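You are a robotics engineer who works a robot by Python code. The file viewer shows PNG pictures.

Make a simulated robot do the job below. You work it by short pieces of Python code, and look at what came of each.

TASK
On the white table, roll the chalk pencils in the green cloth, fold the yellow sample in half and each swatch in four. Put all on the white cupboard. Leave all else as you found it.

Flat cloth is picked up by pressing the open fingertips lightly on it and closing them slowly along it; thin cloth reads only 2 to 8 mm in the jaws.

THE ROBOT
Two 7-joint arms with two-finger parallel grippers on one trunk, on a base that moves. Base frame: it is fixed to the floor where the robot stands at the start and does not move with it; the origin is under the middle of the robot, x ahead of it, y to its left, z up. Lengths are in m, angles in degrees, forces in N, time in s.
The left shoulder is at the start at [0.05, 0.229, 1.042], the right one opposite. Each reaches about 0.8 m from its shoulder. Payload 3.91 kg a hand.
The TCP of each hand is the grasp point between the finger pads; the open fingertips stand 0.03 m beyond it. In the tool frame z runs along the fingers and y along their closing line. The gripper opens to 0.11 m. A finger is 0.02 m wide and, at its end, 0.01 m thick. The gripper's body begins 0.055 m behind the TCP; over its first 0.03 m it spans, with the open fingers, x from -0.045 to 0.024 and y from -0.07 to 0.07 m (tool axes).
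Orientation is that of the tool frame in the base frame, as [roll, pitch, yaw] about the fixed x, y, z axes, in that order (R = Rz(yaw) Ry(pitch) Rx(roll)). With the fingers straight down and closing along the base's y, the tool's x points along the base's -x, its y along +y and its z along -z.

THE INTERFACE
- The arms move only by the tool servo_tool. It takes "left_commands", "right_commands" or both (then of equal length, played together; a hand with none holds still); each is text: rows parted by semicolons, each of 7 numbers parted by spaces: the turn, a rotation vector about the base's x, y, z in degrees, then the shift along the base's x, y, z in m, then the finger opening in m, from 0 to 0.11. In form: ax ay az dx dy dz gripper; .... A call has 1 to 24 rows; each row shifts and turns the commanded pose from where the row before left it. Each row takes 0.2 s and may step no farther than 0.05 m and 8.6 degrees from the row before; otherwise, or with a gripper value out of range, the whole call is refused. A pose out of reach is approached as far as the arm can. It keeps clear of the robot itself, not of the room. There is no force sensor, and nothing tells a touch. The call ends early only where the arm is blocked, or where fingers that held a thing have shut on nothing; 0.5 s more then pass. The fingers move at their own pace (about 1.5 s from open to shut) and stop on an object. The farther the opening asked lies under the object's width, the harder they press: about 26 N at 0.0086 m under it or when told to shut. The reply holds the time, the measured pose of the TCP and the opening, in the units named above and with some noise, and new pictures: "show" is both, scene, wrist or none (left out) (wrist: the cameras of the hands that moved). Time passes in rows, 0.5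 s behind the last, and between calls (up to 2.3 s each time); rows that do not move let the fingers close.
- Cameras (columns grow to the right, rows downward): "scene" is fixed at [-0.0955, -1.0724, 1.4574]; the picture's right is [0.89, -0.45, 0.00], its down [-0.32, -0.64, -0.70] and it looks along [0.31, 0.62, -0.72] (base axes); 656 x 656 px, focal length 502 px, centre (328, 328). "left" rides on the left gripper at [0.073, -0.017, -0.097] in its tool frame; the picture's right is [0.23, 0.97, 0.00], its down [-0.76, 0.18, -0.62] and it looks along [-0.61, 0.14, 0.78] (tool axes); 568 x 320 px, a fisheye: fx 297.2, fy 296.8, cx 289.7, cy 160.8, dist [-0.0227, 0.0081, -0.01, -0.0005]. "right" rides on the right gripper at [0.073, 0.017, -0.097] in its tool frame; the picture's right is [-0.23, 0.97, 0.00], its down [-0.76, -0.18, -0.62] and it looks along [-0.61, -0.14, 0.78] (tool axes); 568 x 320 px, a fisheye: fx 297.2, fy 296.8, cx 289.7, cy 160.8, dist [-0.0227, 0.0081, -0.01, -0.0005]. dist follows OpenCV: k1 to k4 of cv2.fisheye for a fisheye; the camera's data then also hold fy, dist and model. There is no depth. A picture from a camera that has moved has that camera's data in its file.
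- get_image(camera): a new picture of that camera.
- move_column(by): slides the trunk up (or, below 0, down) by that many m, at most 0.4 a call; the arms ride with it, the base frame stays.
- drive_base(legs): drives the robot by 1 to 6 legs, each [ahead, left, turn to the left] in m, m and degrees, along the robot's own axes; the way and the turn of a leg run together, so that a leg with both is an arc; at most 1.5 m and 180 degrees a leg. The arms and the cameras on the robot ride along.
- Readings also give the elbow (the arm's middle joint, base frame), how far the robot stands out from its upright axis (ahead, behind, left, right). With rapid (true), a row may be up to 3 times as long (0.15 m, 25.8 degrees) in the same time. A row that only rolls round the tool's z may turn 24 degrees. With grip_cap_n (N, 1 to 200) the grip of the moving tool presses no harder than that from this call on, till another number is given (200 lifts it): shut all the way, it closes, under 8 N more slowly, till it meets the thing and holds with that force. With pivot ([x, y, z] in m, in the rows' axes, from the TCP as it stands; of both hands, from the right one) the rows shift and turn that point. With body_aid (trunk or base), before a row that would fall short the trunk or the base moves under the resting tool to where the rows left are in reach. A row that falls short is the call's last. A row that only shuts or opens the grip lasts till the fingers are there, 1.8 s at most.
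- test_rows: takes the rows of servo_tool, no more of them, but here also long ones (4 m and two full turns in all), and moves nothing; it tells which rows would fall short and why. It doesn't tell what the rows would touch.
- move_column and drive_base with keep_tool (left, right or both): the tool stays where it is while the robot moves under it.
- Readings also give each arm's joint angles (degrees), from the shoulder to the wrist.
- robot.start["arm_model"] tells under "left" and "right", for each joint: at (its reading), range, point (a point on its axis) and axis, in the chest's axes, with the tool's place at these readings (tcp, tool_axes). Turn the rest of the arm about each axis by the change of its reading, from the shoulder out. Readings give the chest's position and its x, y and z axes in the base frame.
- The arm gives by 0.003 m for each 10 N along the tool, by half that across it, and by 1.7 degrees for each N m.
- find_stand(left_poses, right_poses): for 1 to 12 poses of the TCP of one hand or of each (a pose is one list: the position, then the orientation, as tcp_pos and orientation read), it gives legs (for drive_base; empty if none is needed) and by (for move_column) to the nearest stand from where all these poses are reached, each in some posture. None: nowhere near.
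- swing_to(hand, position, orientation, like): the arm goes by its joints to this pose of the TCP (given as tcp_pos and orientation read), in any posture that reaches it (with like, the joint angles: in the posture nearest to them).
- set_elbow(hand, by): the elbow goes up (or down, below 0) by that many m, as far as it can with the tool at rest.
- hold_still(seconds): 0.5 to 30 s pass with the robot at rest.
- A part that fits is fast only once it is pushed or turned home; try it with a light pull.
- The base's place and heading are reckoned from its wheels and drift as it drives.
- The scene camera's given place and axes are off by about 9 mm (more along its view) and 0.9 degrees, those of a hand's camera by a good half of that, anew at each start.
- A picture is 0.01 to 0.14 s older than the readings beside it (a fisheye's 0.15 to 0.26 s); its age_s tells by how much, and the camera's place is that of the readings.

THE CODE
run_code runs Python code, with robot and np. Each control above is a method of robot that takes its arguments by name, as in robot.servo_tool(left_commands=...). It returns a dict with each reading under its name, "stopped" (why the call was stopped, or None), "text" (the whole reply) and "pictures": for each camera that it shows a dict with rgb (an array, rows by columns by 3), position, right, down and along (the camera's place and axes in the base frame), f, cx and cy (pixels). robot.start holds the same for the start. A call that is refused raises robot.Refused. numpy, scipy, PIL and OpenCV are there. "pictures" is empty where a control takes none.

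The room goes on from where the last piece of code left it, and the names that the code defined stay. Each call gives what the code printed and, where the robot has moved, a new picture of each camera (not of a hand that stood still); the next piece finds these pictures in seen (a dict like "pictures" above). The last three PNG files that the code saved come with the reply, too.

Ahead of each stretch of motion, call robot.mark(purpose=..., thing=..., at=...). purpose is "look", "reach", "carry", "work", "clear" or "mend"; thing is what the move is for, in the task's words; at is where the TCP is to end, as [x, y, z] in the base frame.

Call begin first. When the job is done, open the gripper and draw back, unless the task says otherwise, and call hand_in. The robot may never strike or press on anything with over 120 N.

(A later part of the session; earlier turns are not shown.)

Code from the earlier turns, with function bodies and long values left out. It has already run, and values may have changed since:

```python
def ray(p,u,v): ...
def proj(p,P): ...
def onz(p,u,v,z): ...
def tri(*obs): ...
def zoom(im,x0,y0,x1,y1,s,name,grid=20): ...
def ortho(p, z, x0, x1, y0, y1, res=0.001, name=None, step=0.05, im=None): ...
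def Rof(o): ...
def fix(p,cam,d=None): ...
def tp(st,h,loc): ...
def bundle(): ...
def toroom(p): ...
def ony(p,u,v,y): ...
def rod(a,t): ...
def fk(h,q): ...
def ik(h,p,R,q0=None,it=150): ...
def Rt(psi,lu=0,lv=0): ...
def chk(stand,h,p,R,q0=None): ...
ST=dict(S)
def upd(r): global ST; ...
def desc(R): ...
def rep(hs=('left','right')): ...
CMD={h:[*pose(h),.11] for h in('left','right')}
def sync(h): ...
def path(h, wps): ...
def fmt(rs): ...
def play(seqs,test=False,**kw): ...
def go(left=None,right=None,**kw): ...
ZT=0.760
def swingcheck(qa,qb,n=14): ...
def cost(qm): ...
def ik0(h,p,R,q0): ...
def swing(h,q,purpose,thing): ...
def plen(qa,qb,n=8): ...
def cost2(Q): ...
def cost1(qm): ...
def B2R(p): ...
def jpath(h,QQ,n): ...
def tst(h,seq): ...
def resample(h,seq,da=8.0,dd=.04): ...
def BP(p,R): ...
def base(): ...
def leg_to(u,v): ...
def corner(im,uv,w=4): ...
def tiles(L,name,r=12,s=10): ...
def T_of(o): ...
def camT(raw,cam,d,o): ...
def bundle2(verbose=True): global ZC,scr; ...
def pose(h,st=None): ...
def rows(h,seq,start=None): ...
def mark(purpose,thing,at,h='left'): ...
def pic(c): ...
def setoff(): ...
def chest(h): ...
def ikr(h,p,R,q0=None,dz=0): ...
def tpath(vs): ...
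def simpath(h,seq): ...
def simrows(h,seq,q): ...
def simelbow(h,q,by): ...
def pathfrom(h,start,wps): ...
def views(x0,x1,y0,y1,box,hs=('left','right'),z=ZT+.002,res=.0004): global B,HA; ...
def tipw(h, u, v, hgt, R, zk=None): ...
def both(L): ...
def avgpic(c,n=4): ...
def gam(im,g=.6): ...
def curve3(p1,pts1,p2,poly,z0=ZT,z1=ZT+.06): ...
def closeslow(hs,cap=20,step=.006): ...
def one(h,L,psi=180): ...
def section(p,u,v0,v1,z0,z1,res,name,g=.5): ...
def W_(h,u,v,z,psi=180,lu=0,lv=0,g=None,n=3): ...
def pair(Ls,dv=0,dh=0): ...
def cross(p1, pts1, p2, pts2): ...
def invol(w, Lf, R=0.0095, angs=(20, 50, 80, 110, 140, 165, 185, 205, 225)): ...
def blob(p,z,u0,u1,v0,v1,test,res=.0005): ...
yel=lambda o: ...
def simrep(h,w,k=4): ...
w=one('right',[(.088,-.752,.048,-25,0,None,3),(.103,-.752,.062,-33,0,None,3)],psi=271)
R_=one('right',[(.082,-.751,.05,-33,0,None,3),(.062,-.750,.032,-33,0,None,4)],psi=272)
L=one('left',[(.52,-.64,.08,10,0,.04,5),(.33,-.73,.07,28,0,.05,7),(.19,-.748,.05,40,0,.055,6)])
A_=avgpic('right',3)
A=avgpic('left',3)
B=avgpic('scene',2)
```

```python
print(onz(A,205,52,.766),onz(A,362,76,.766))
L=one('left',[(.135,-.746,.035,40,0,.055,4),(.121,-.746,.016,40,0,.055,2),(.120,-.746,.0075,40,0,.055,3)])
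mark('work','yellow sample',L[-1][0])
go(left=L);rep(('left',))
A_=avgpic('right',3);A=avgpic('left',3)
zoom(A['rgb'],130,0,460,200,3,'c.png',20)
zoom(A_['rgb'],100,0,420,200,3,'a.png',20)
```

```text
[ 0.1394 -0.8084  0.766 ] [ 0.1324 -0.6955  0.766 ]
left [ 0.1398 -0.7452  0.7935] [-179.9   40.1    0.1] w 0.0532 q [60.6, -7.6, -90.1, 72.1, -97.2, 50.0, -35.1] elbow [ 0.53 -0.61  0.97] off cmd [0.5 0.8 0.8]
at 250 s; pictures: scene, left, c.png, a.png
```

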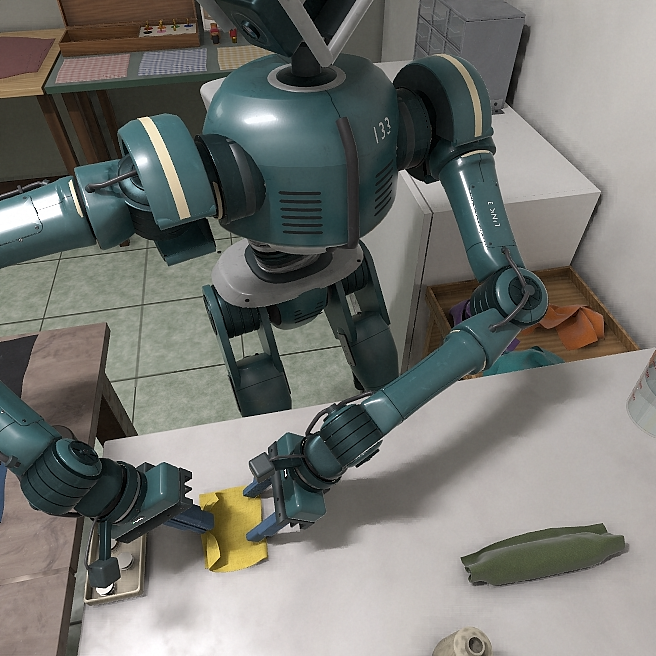

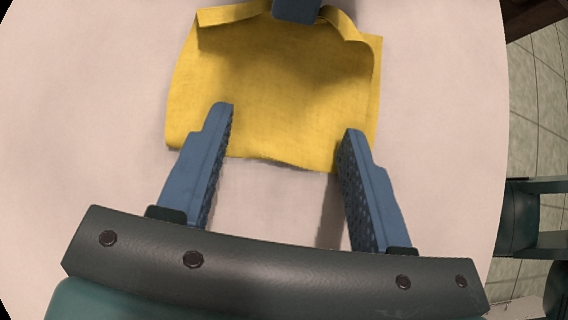

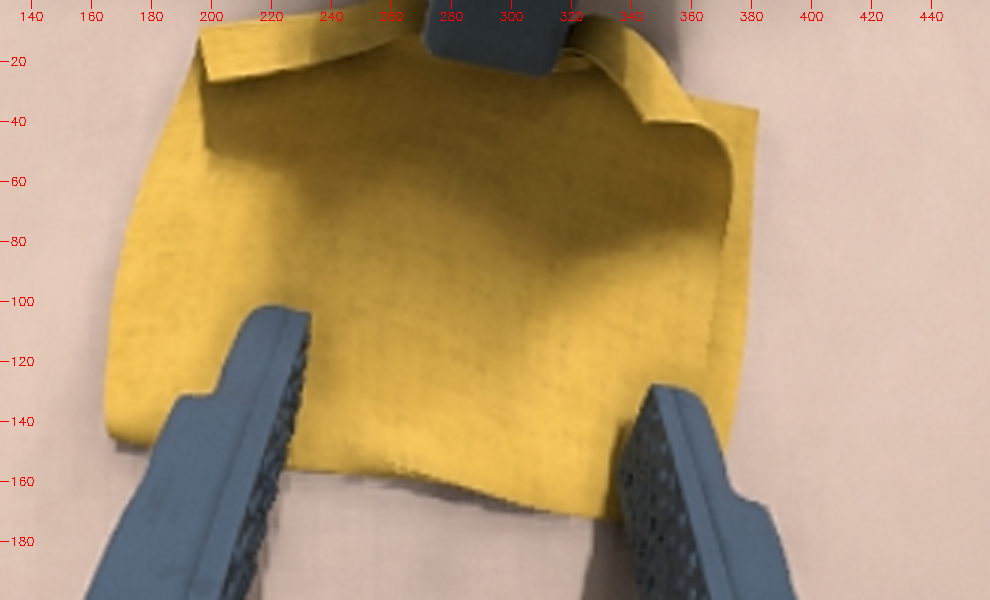

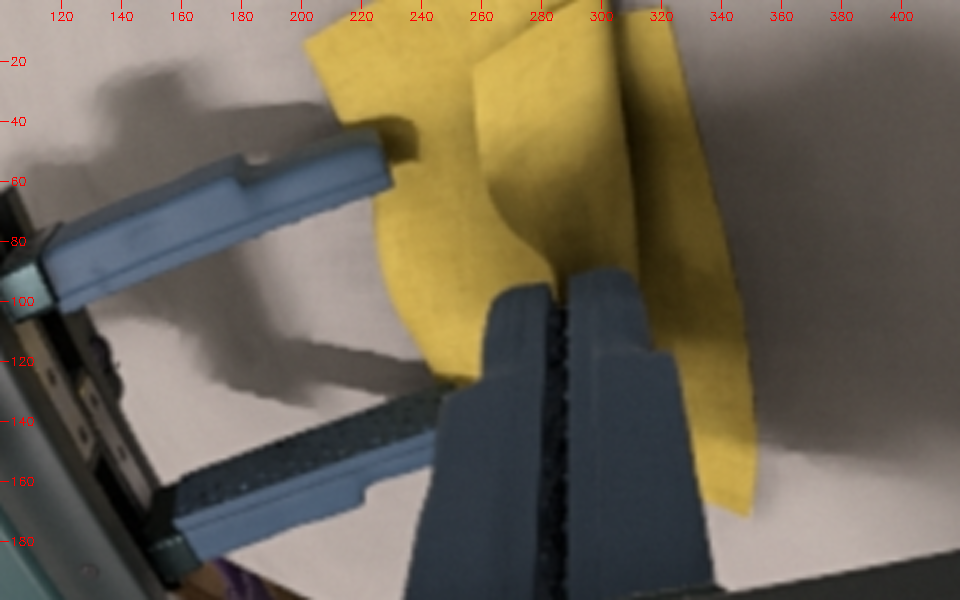

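```python
go(left=one('left',[(.120,-.746,.0042,40,0,None,1)]));rep(('left',))
if (pose('left')[0]-CMD['left'][0])[2]>.0018:
    w=one('right',[(.054,-.7495,.026,-33,0,None,2),(.048,-.749,.018,-33,0,None,2)],psi=272)
    mark('work','yellow sample',w[-1][0],'right')
    go(right=w);rep()
A_=avgpic('right',3);A=avgpic('left',3)
zoom(A['rgb'],130,0,460,200,3,'c.png',20)
zoom(A_['rgb'],100,0,420,200,3,'a.png',20)
```

```text
left [ 0.1394 -0.7453  0.7918] [180.  40.  -0.] w 0.0528 q [60.4, -7.8, -90.2, 71.8, -97.2, 49.9, -35.3] elbow [ 0.53 -0.61  0.97] off cmd [0.1 0.7 2.4]
left [ 0.1395 -0.7453  0.7918] [-180.    40.4   -0.1] w 0.0559 q [60.3, -7.6, -90.0, 71.8, -96.9, 49.8, -35.8] elbow [ 0.53 -0.61  0.97] off cmd [0.2 0.7 2.4]
right [ 0.0318 -0.7491  0.8025] [-88.  -32.9   0.1] w 0.0019 q [60.9, 93.9, -95.7, 115.7, 112.6, -40.5, -163.9] elbow [-0.22 -0.57  1.12] off cmd [ 0.2 -0.1  0.9]
at 252 s; pictures: scene, right, c.png, a.png
```

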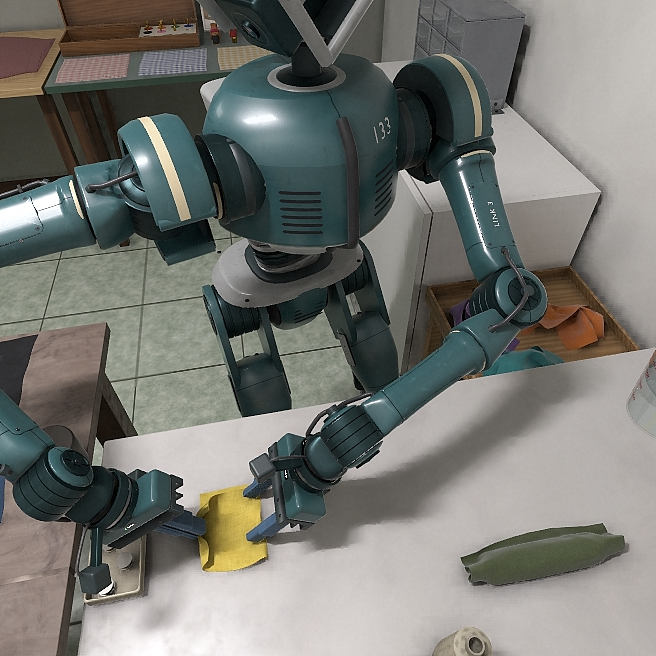

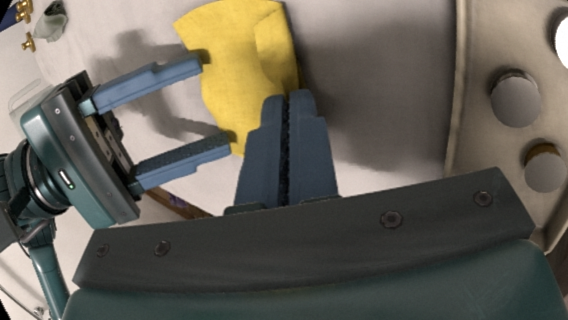

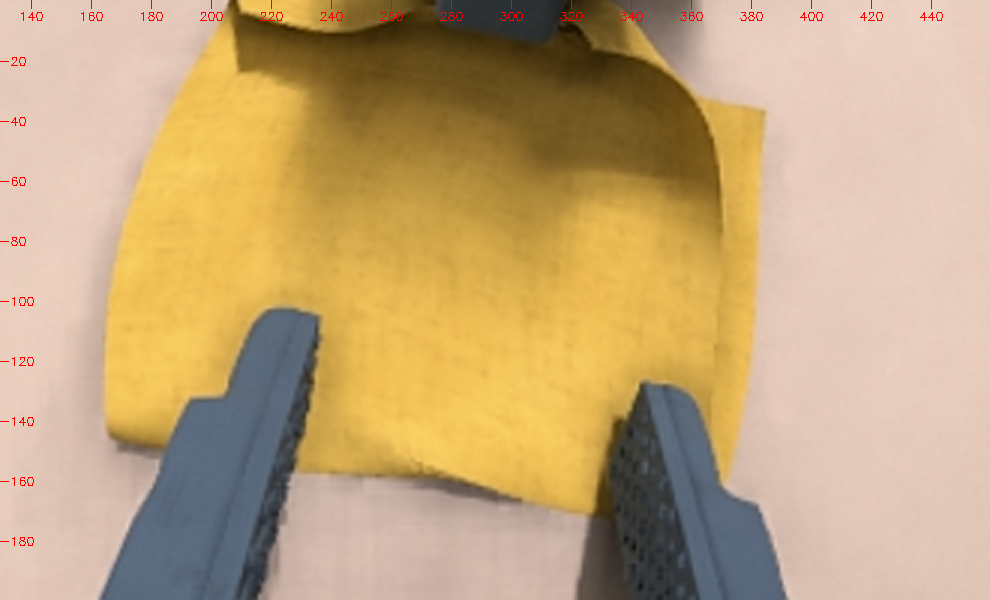

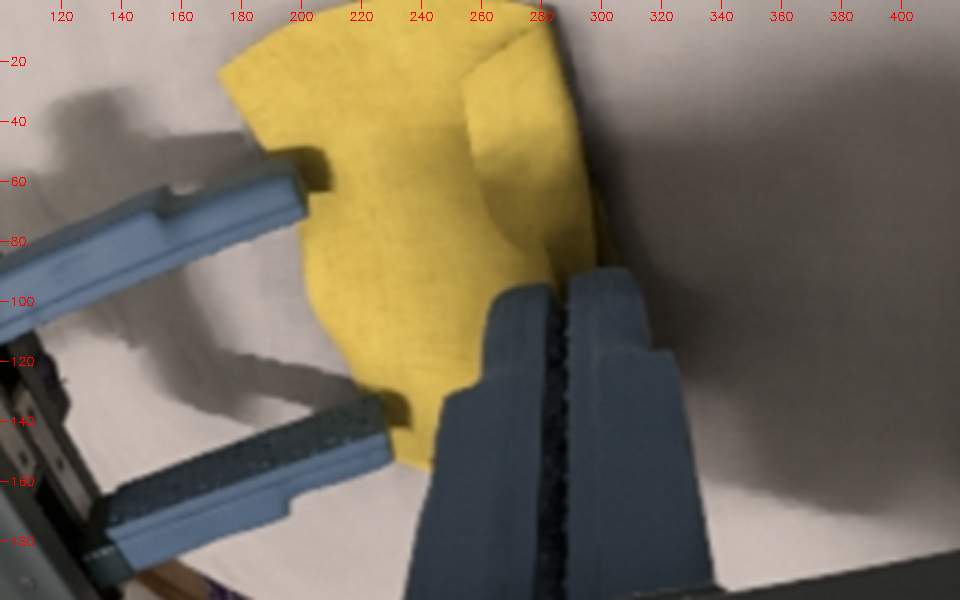

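```python
w=one('right',[(.039,-.7475,.018,-33,0,None,3)],psi=269)
mark('work','yellow sample',w[-1][0],'right')
go(right=w);rep()
A_=avgpic('right',3);A=avgpic('left',3);B=avgpic('scene',3)
zoom(A['rgb'],130,0,460,200,3,'c.png',20)
zoom(A_['rgb'],100,0,420,200,3,'a.png',20)
zoom(B['rgb'],160,460,300,590,8,'b.png',10)
```

```text
left [ 0.14   -0.7456  0.7918] [179.9  40.4  -0.2] w 0.0547 q [60.2, -7.5, -90.0, 71.8, -96.8, 49.8, -35.9] elbow [ 0.53 -0.61  0.97] off cmd [0.7 0.4 2.4]
right [ 0.0223 -0.7475  0.8026] [-91.2 -33.2   0.3] w 0.0019 q [60.6, 95.2, -95.9, 115.1, 114.8, -40.7, -163.9] elbow [-0.22 -0.56  1.13] off cmd [-0.3 -0.   1. ]
at 254 s; pictures: scene, right, c.png, a.png, b.png
```

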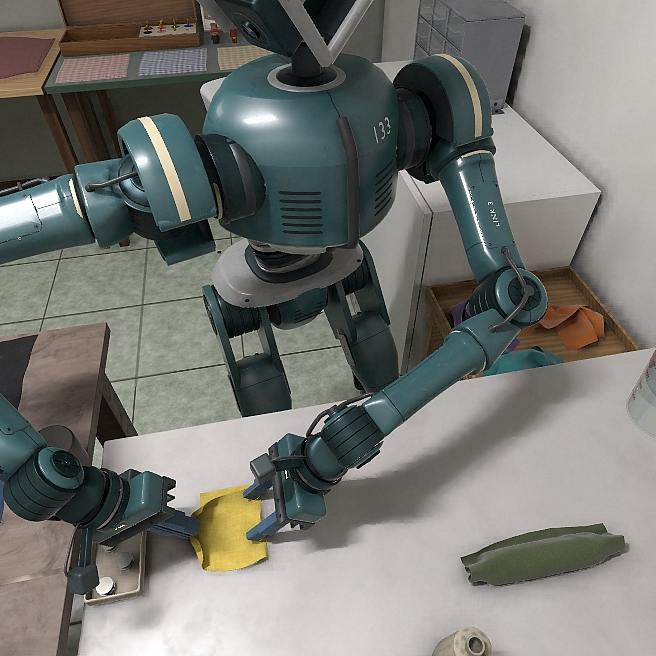

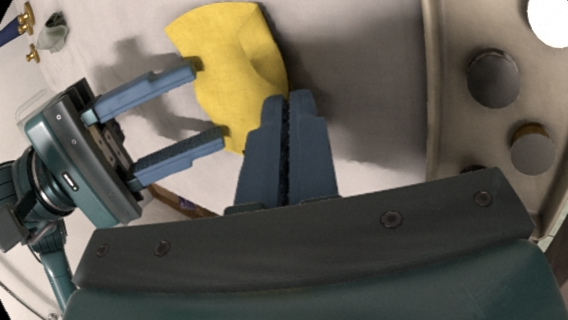

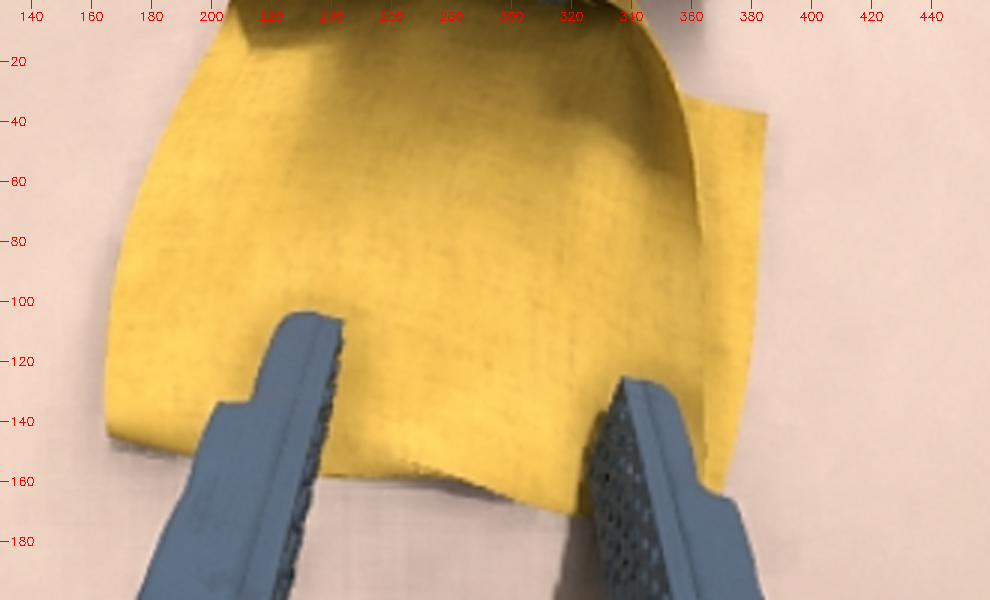

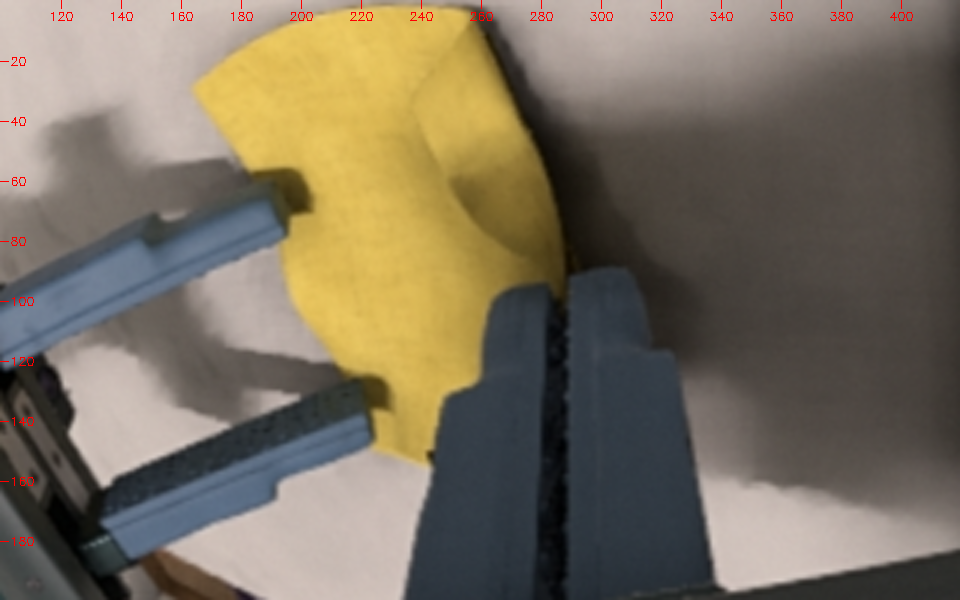

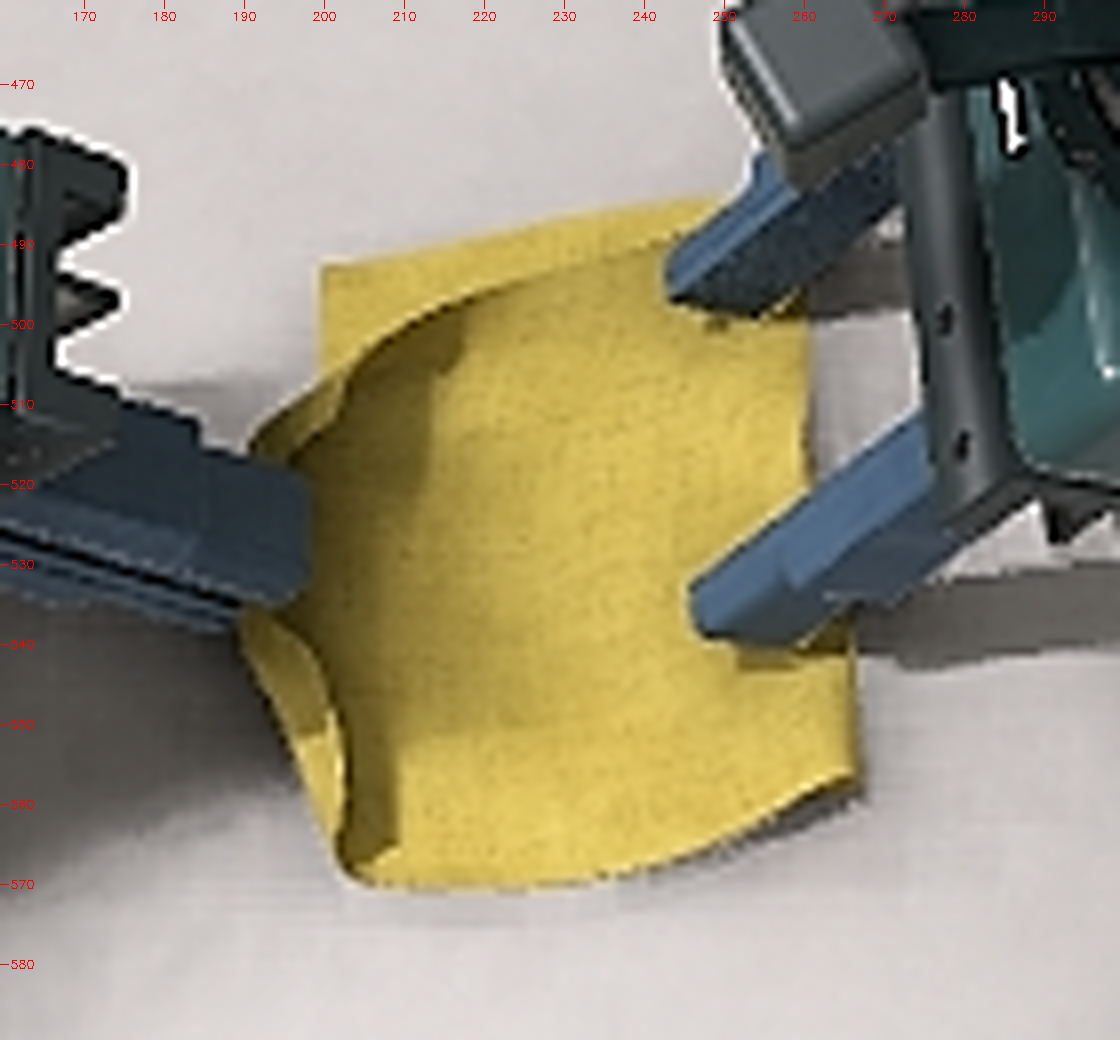

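```python
r=robot.get_image(camera='left');print({k:r[k] for k in r if 'grip' in k})
w=one('right',[(.043,-.7465,.014,-30,0,None,2),(.043,-.7465,.014,-30,0,.014,1),(.028,-.7465,.022,-27,0,.016,2),(.034,-.7465,.05,-15,0,.016,3)],psi=269)
mark('clear','yellow sample',w[-1][0],'right')
go(right=w);rep()
A_=avgpic('right',3);A=avgpic('left',3);B=avgpic('scene',3)
zoom(A['rgb'],130,0,460,200,3,'c.png',20)
ortho(A_,ZT+.003,.0,.20,-.85,-.66,.0002,'a.png',.01)
zoom(B['rgb'],160,460,300,590,8,'b.png',10)
```

```text
{}
left [ 0.1398 -0.7456  0.7917] [179.9  40.4  -0.2] w 0.0551 q [60.3, -7.6, -90.0, 71.7, -96.8, 49.8, -35.9] elbow [ 0.53 -0.61  0.97] off cmd [0.5 0.4 2.3]
right [ 0.0263 -0.7462  0.8387] [-91.1 -15.2   0.5] w 0.0167 q [63.4, 94.0, -86.6, 125.5, 88.3, -58.5, -132.5] elbow [-0.22 -0.57  1.13] off cmd [0.1 0.3 1.2]
at 256 s; pictures: scene, right, c.png, a.png, b.png
```

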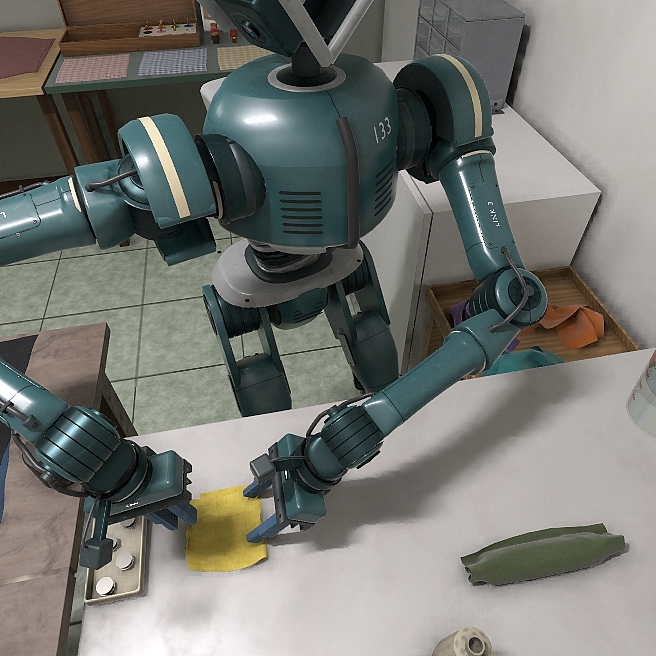

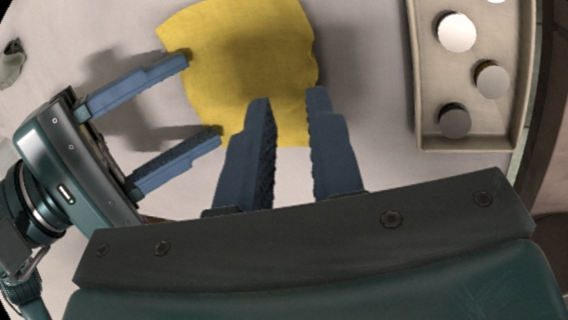

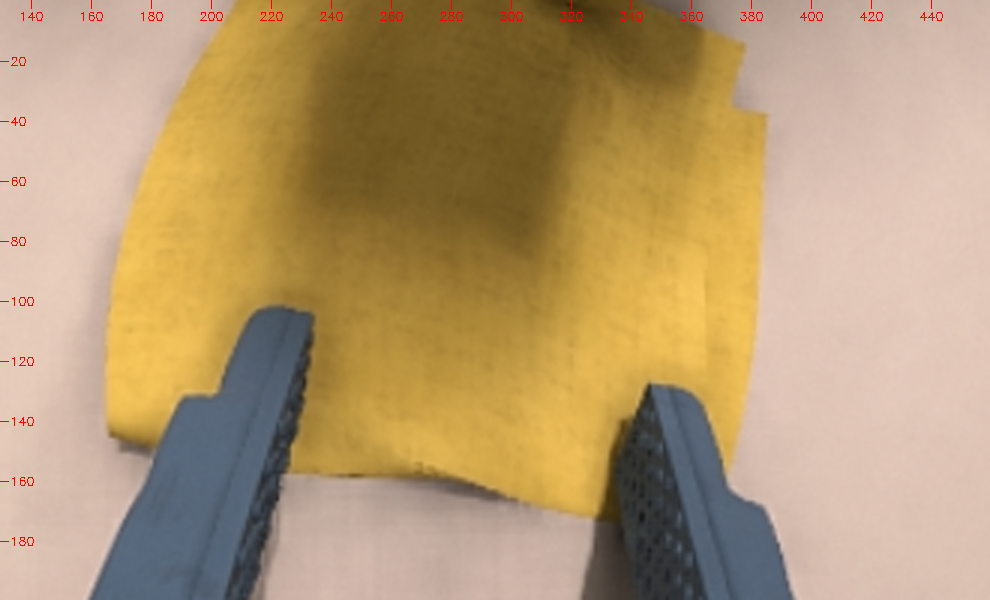

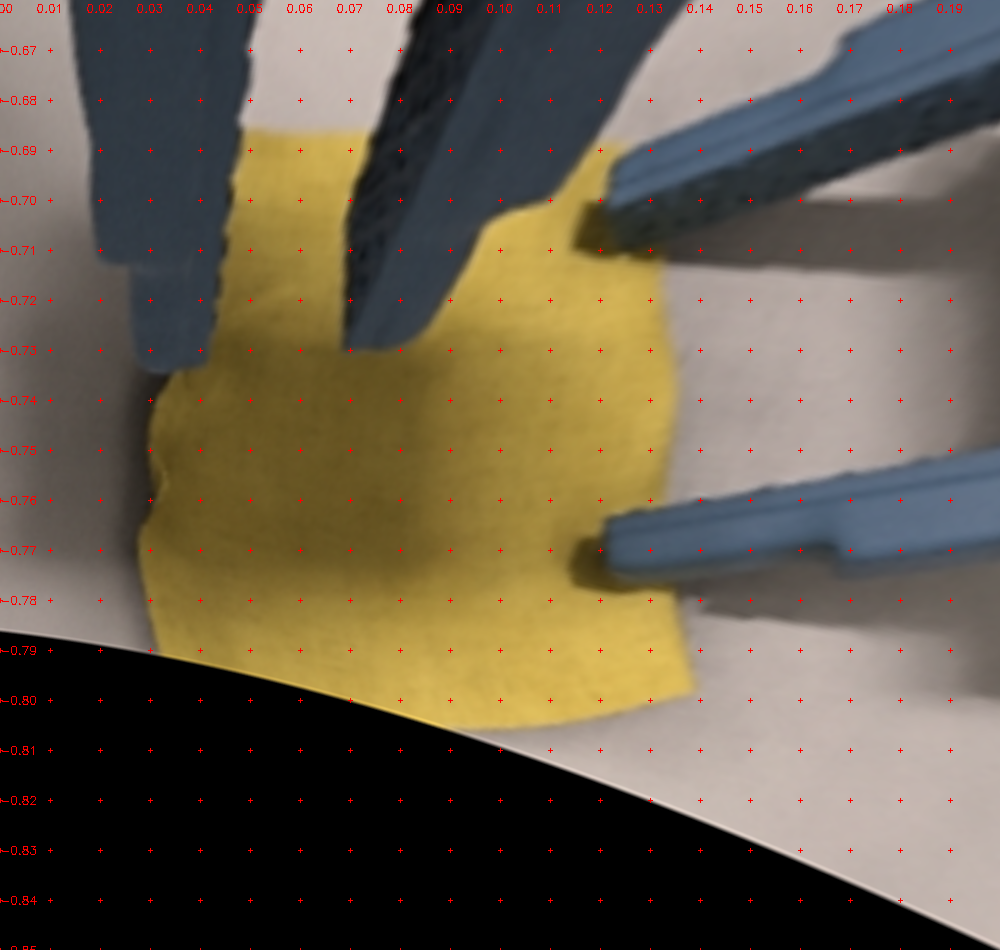

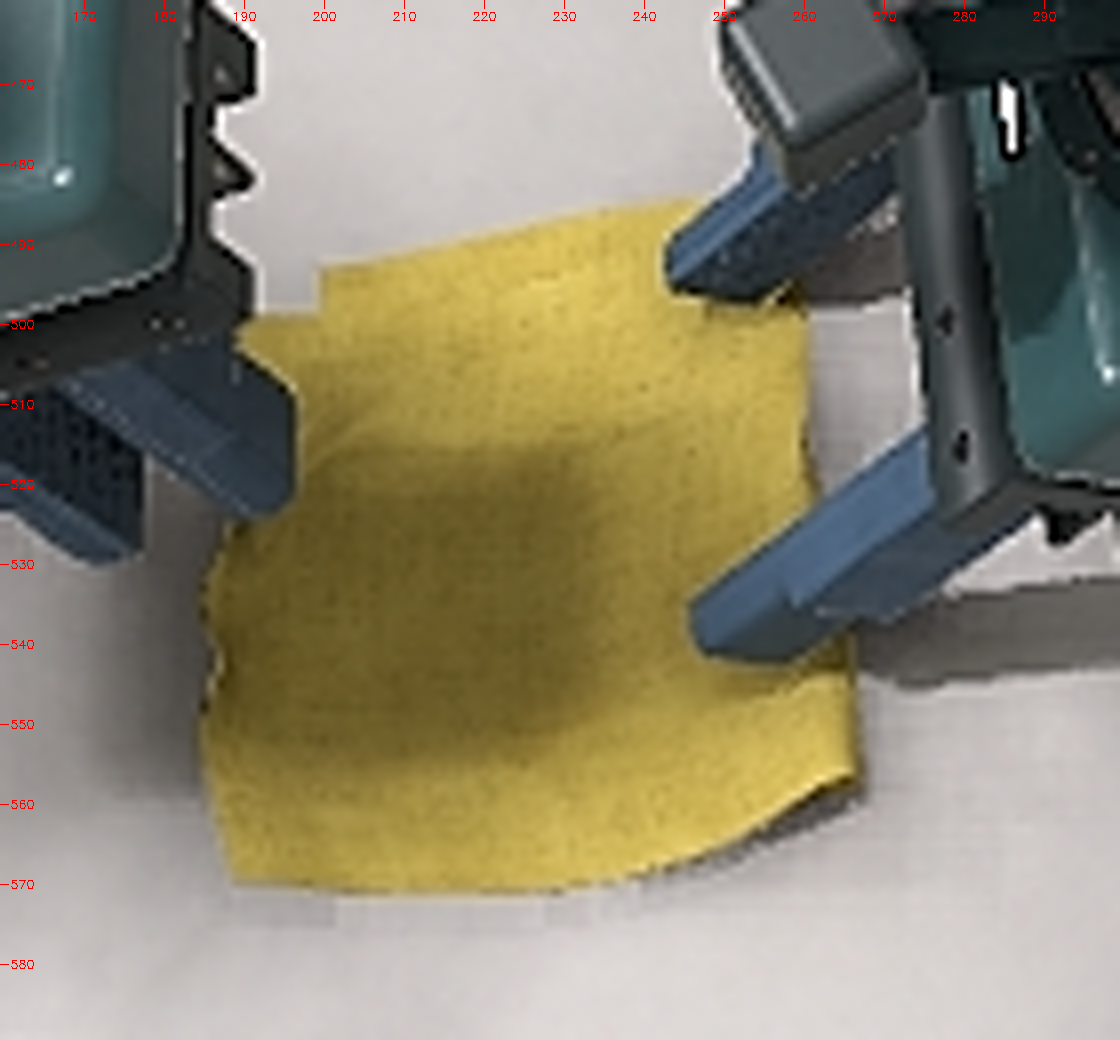

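```python
L=one('left',[(.128,-.746,.025,40,0,None,2),(.20,-.74,.06,38,0,None,3),(.40,-.69,.08,20,0,.04,6),(.58,-.60,.09,4,0,.03,6)])
R_=[(None,None,None,3)]+one('right',[(.066,-.748,.025,-4,0,None,3),(.070,-.748,.010,0,0,None,2),(.070,-.748,.003,0,0,None,2),(.070,-.748,.003,0,0,None,1),(.087,-.744,.003,0,0,None,5),(.087,-.744,.003,0,0,None,1)],psi=269)
mark('work','yellow sample',R_[-1][0],'right')
go(left=L,right=R_);rep()
A_=avgpic('right',3);B=avgpic('scene',3)
ortho(A_,ZT+.003,.0,.20,-.85,-.66,.0002,'a.png',.01)
zoom(B['rgb'],160,460,300,590,8,'b.png',10)
```

```text
left [ 0.5833 -0.5993  0.8836] [-179.7    3.8    0.1] w 0.0296 q [81.9, 65.2, -92.0, 130.1, -96.1, 82.1, -42.0] elbow [ 0.82 -0.4   1.1 ] off cmd [1.2 0.7 1.4]
right [ 0.0866 -0.7438  0.7925] [-91.   -0.1   0.4] w 0.016 q [66.7, 73.0, -94.5, 125.4, 67.8, -72.3, -105.5] elbow [-0.17 -0.66  1.08] off cmd [-0.4  0.2  1. ]
at 260 s; pictures: scene, right, left, a.png, b.png
```

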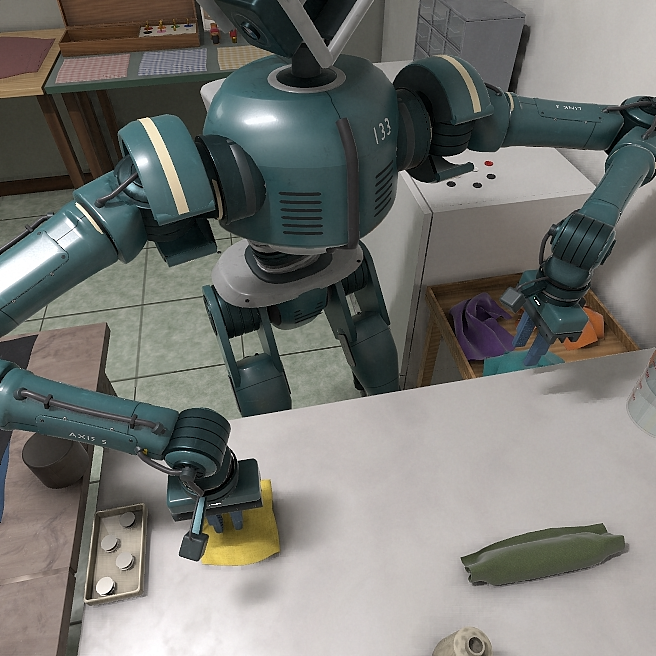

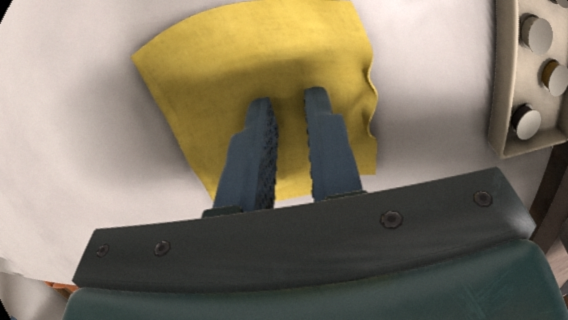

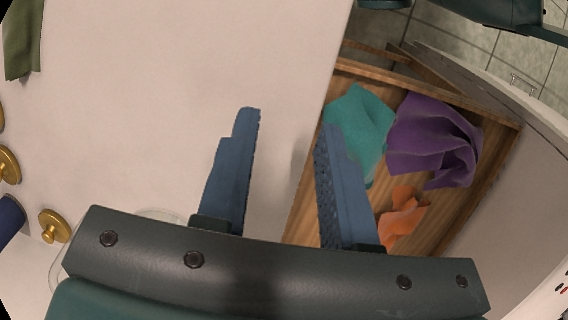

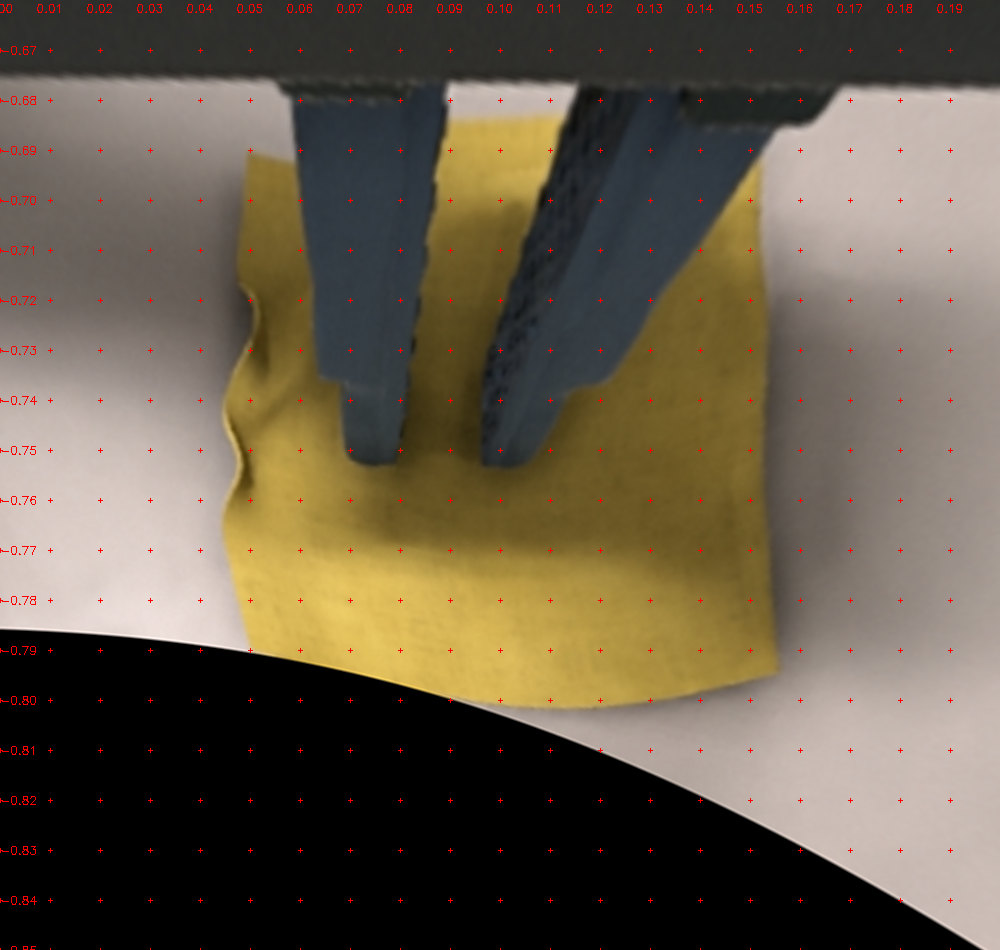

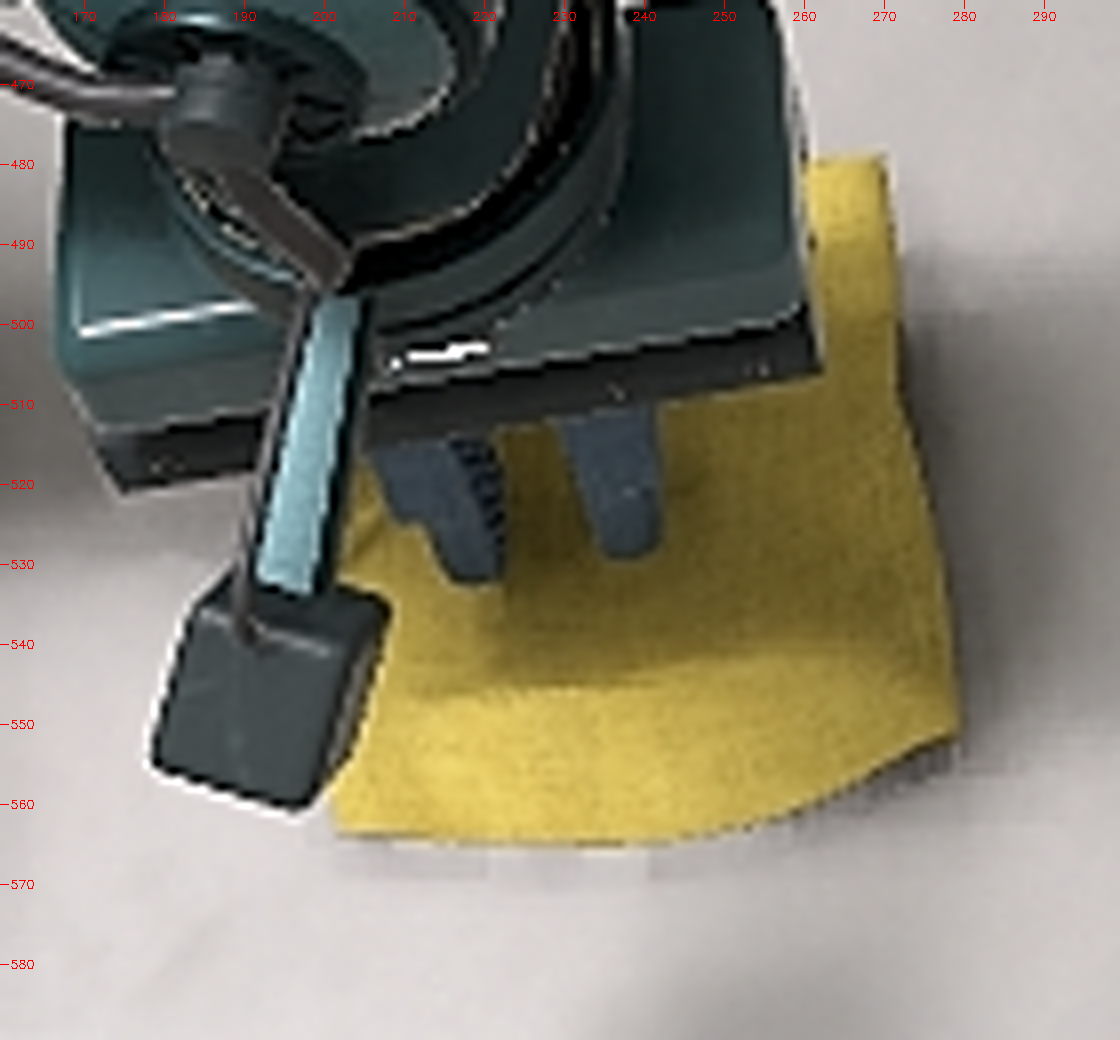

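```python
w=one('right',[(.083,-.744,.014,0,0,None,2),(.056,-.744,.014,0,0,.018,3),(.0505,-.744,.0008,0,0,.018,3)],psi=270)
mark('mend','yellow sample',w[-1][0],'right')
go(right=w);rep(('right',));closeslow(['right']);rep(('right',))
if ST['right_gripper_width']>.0008:
    w=one('right',[(.056,-.744,.02,0,0,None,2),(.082,-.743,.05,8,0,None,4)],psi=270);go(right=w);rep(('right',))
A_=avgpic('right',3);B=avgpic('scene',3)
ortho(A_,ZT+.002,.0,.20,-.85,-.66,.0002,'a.png',.01)
zoom(B['rgb'],160,460,300,590,8,'b.png',10)
```

```text
right [ 0.0508 -0.7439  0.7922] [-90.1  -0.5   0.3] w 0.0179 q [65.5, 79.6, -94.2, 125.2, 69.1, -69.3, -113.0] elbow [-0.19 -0.63  1.09] off cmd [0.3 0.1 2.9]
right [ 0.0515 -0.7441  0.7923] [-90.   -0.5   0.4] w 0.0023 q [65.5, 79.5, -94.2, 125.3, 69.0, -69.4, -112.9] elbow [-0.19 -0.63  1.09] off cmd [ 1.  -0.1  3. ]
right [ 0.0854 -0.743   0.8396] [-90.1   7.8   0.2] w 0.0019 q [71.3, 70.5, -90.3, 128.6, 71.9, -87.7, -102.8] elbow [-0.16 -0.67  1.08] off cmd [-0.8 -0.   1.4]
at 265 s; pictures: scene, right, a.png, b.png
```

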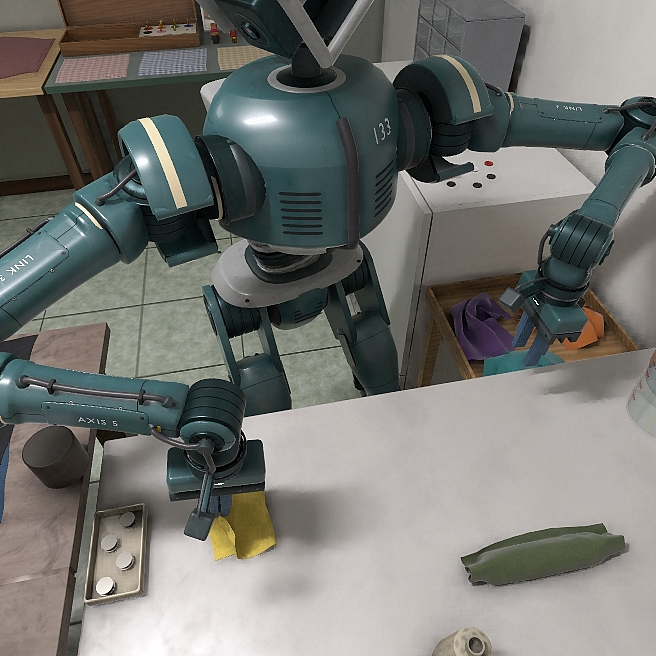

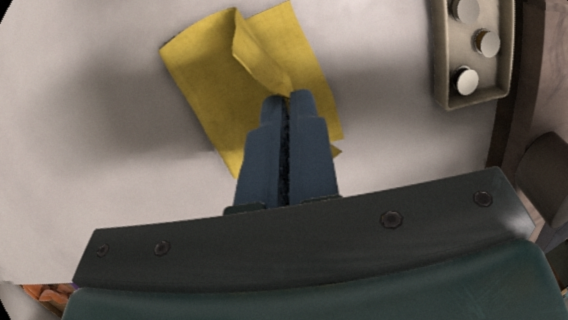

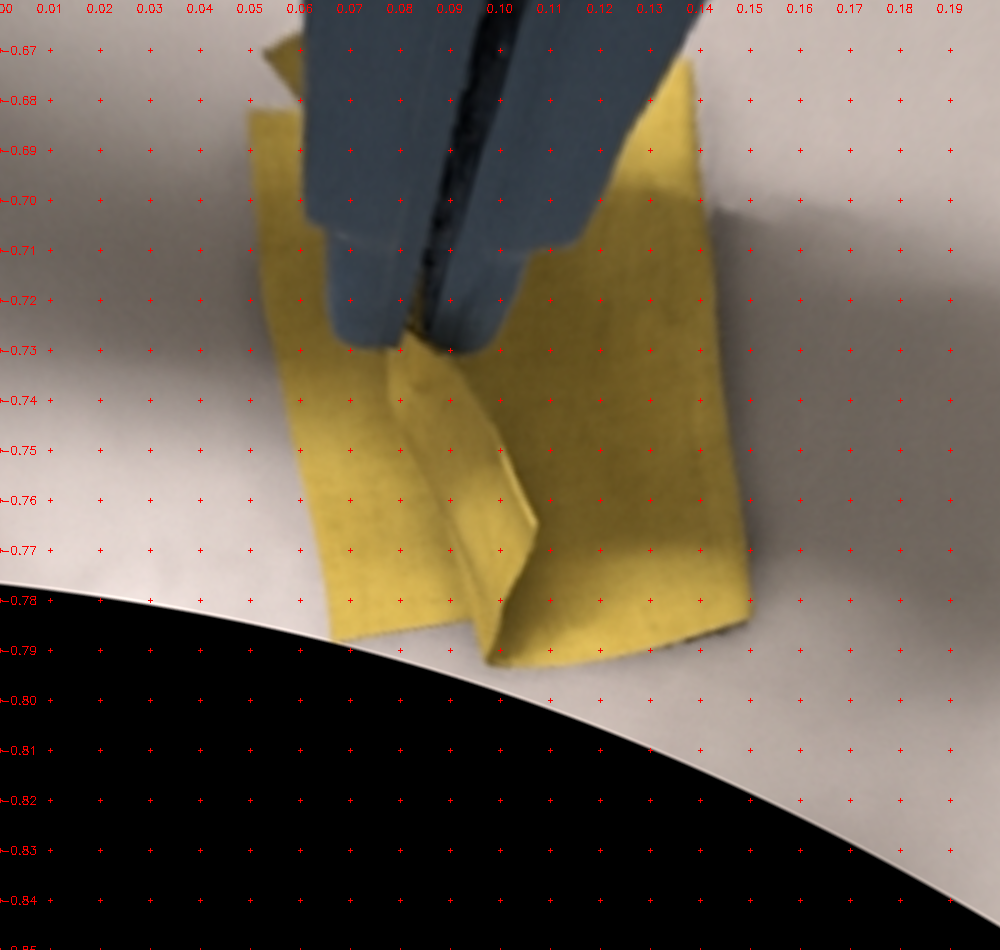

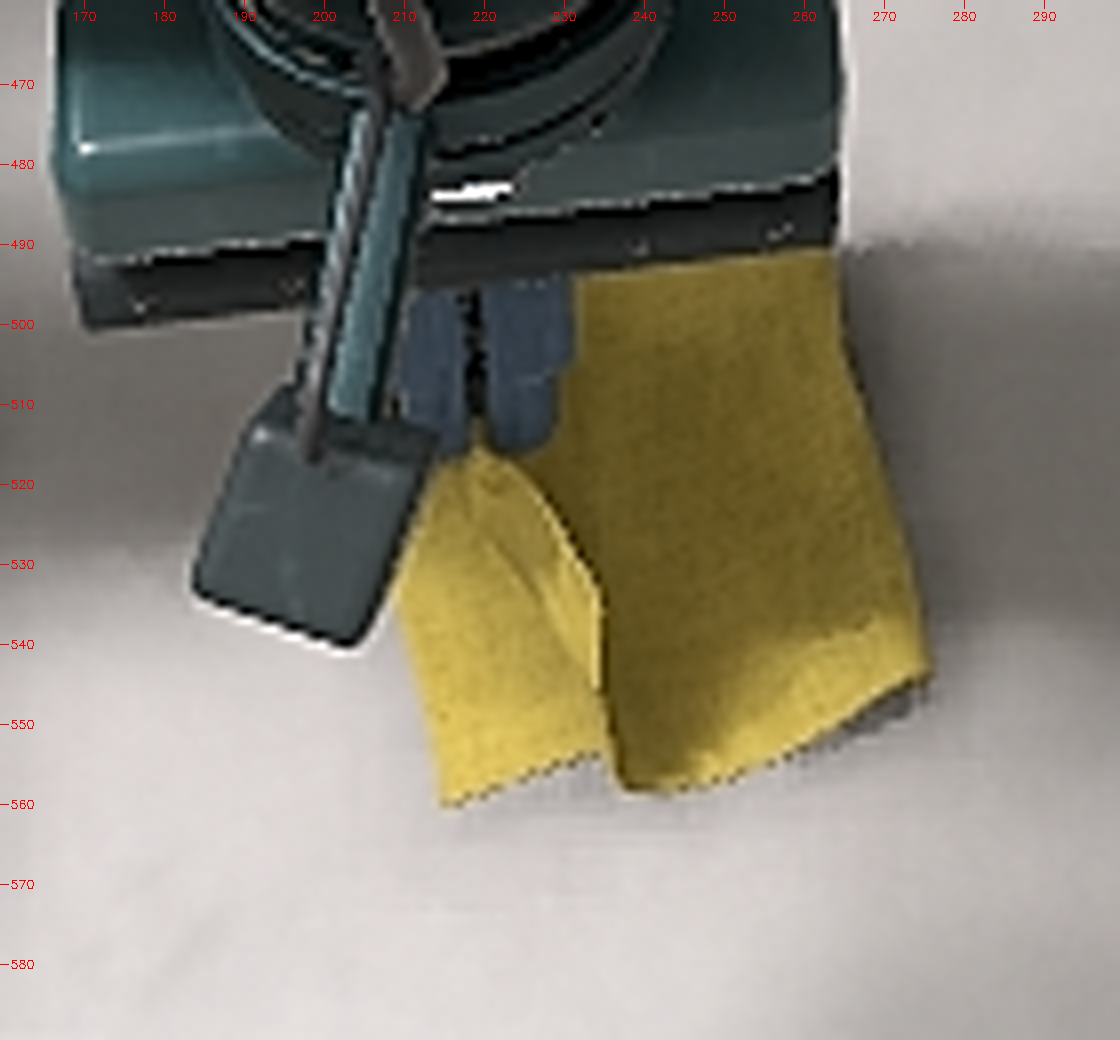

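```python
w=one('right',[(.115,-.737,.08,8,0,None,3),(.15,-.732,.088,8,0,None,3),(.175,-.729,.082,8,0,None,3)],psi=276)
mark('mend','yellow sample',w[-1][0],'right')
go(right=w);rep(('right',))
A_=avgpic('right',3);B=avgpic('scene',3)
ortho(A_,ZT+.002,.02,.22,-.85,-.64,.0002,'a.png',.01)
zoom(B['rgb'],180,450,320,580,8,'b.png',10)
```

```text
right [ 0.1782 -0.7285  0.8708] [-84.1   7.6   0.5] w 0.0019 q [76.1, 52.4, -88.5, 127.5, 77.4, -95.2, -93.3] elbow [-0.09 -0.73  1.07] off cmd [-1.   0.5  0.6]
at 267 s; pictures: scene, right, a.png, b.png
```

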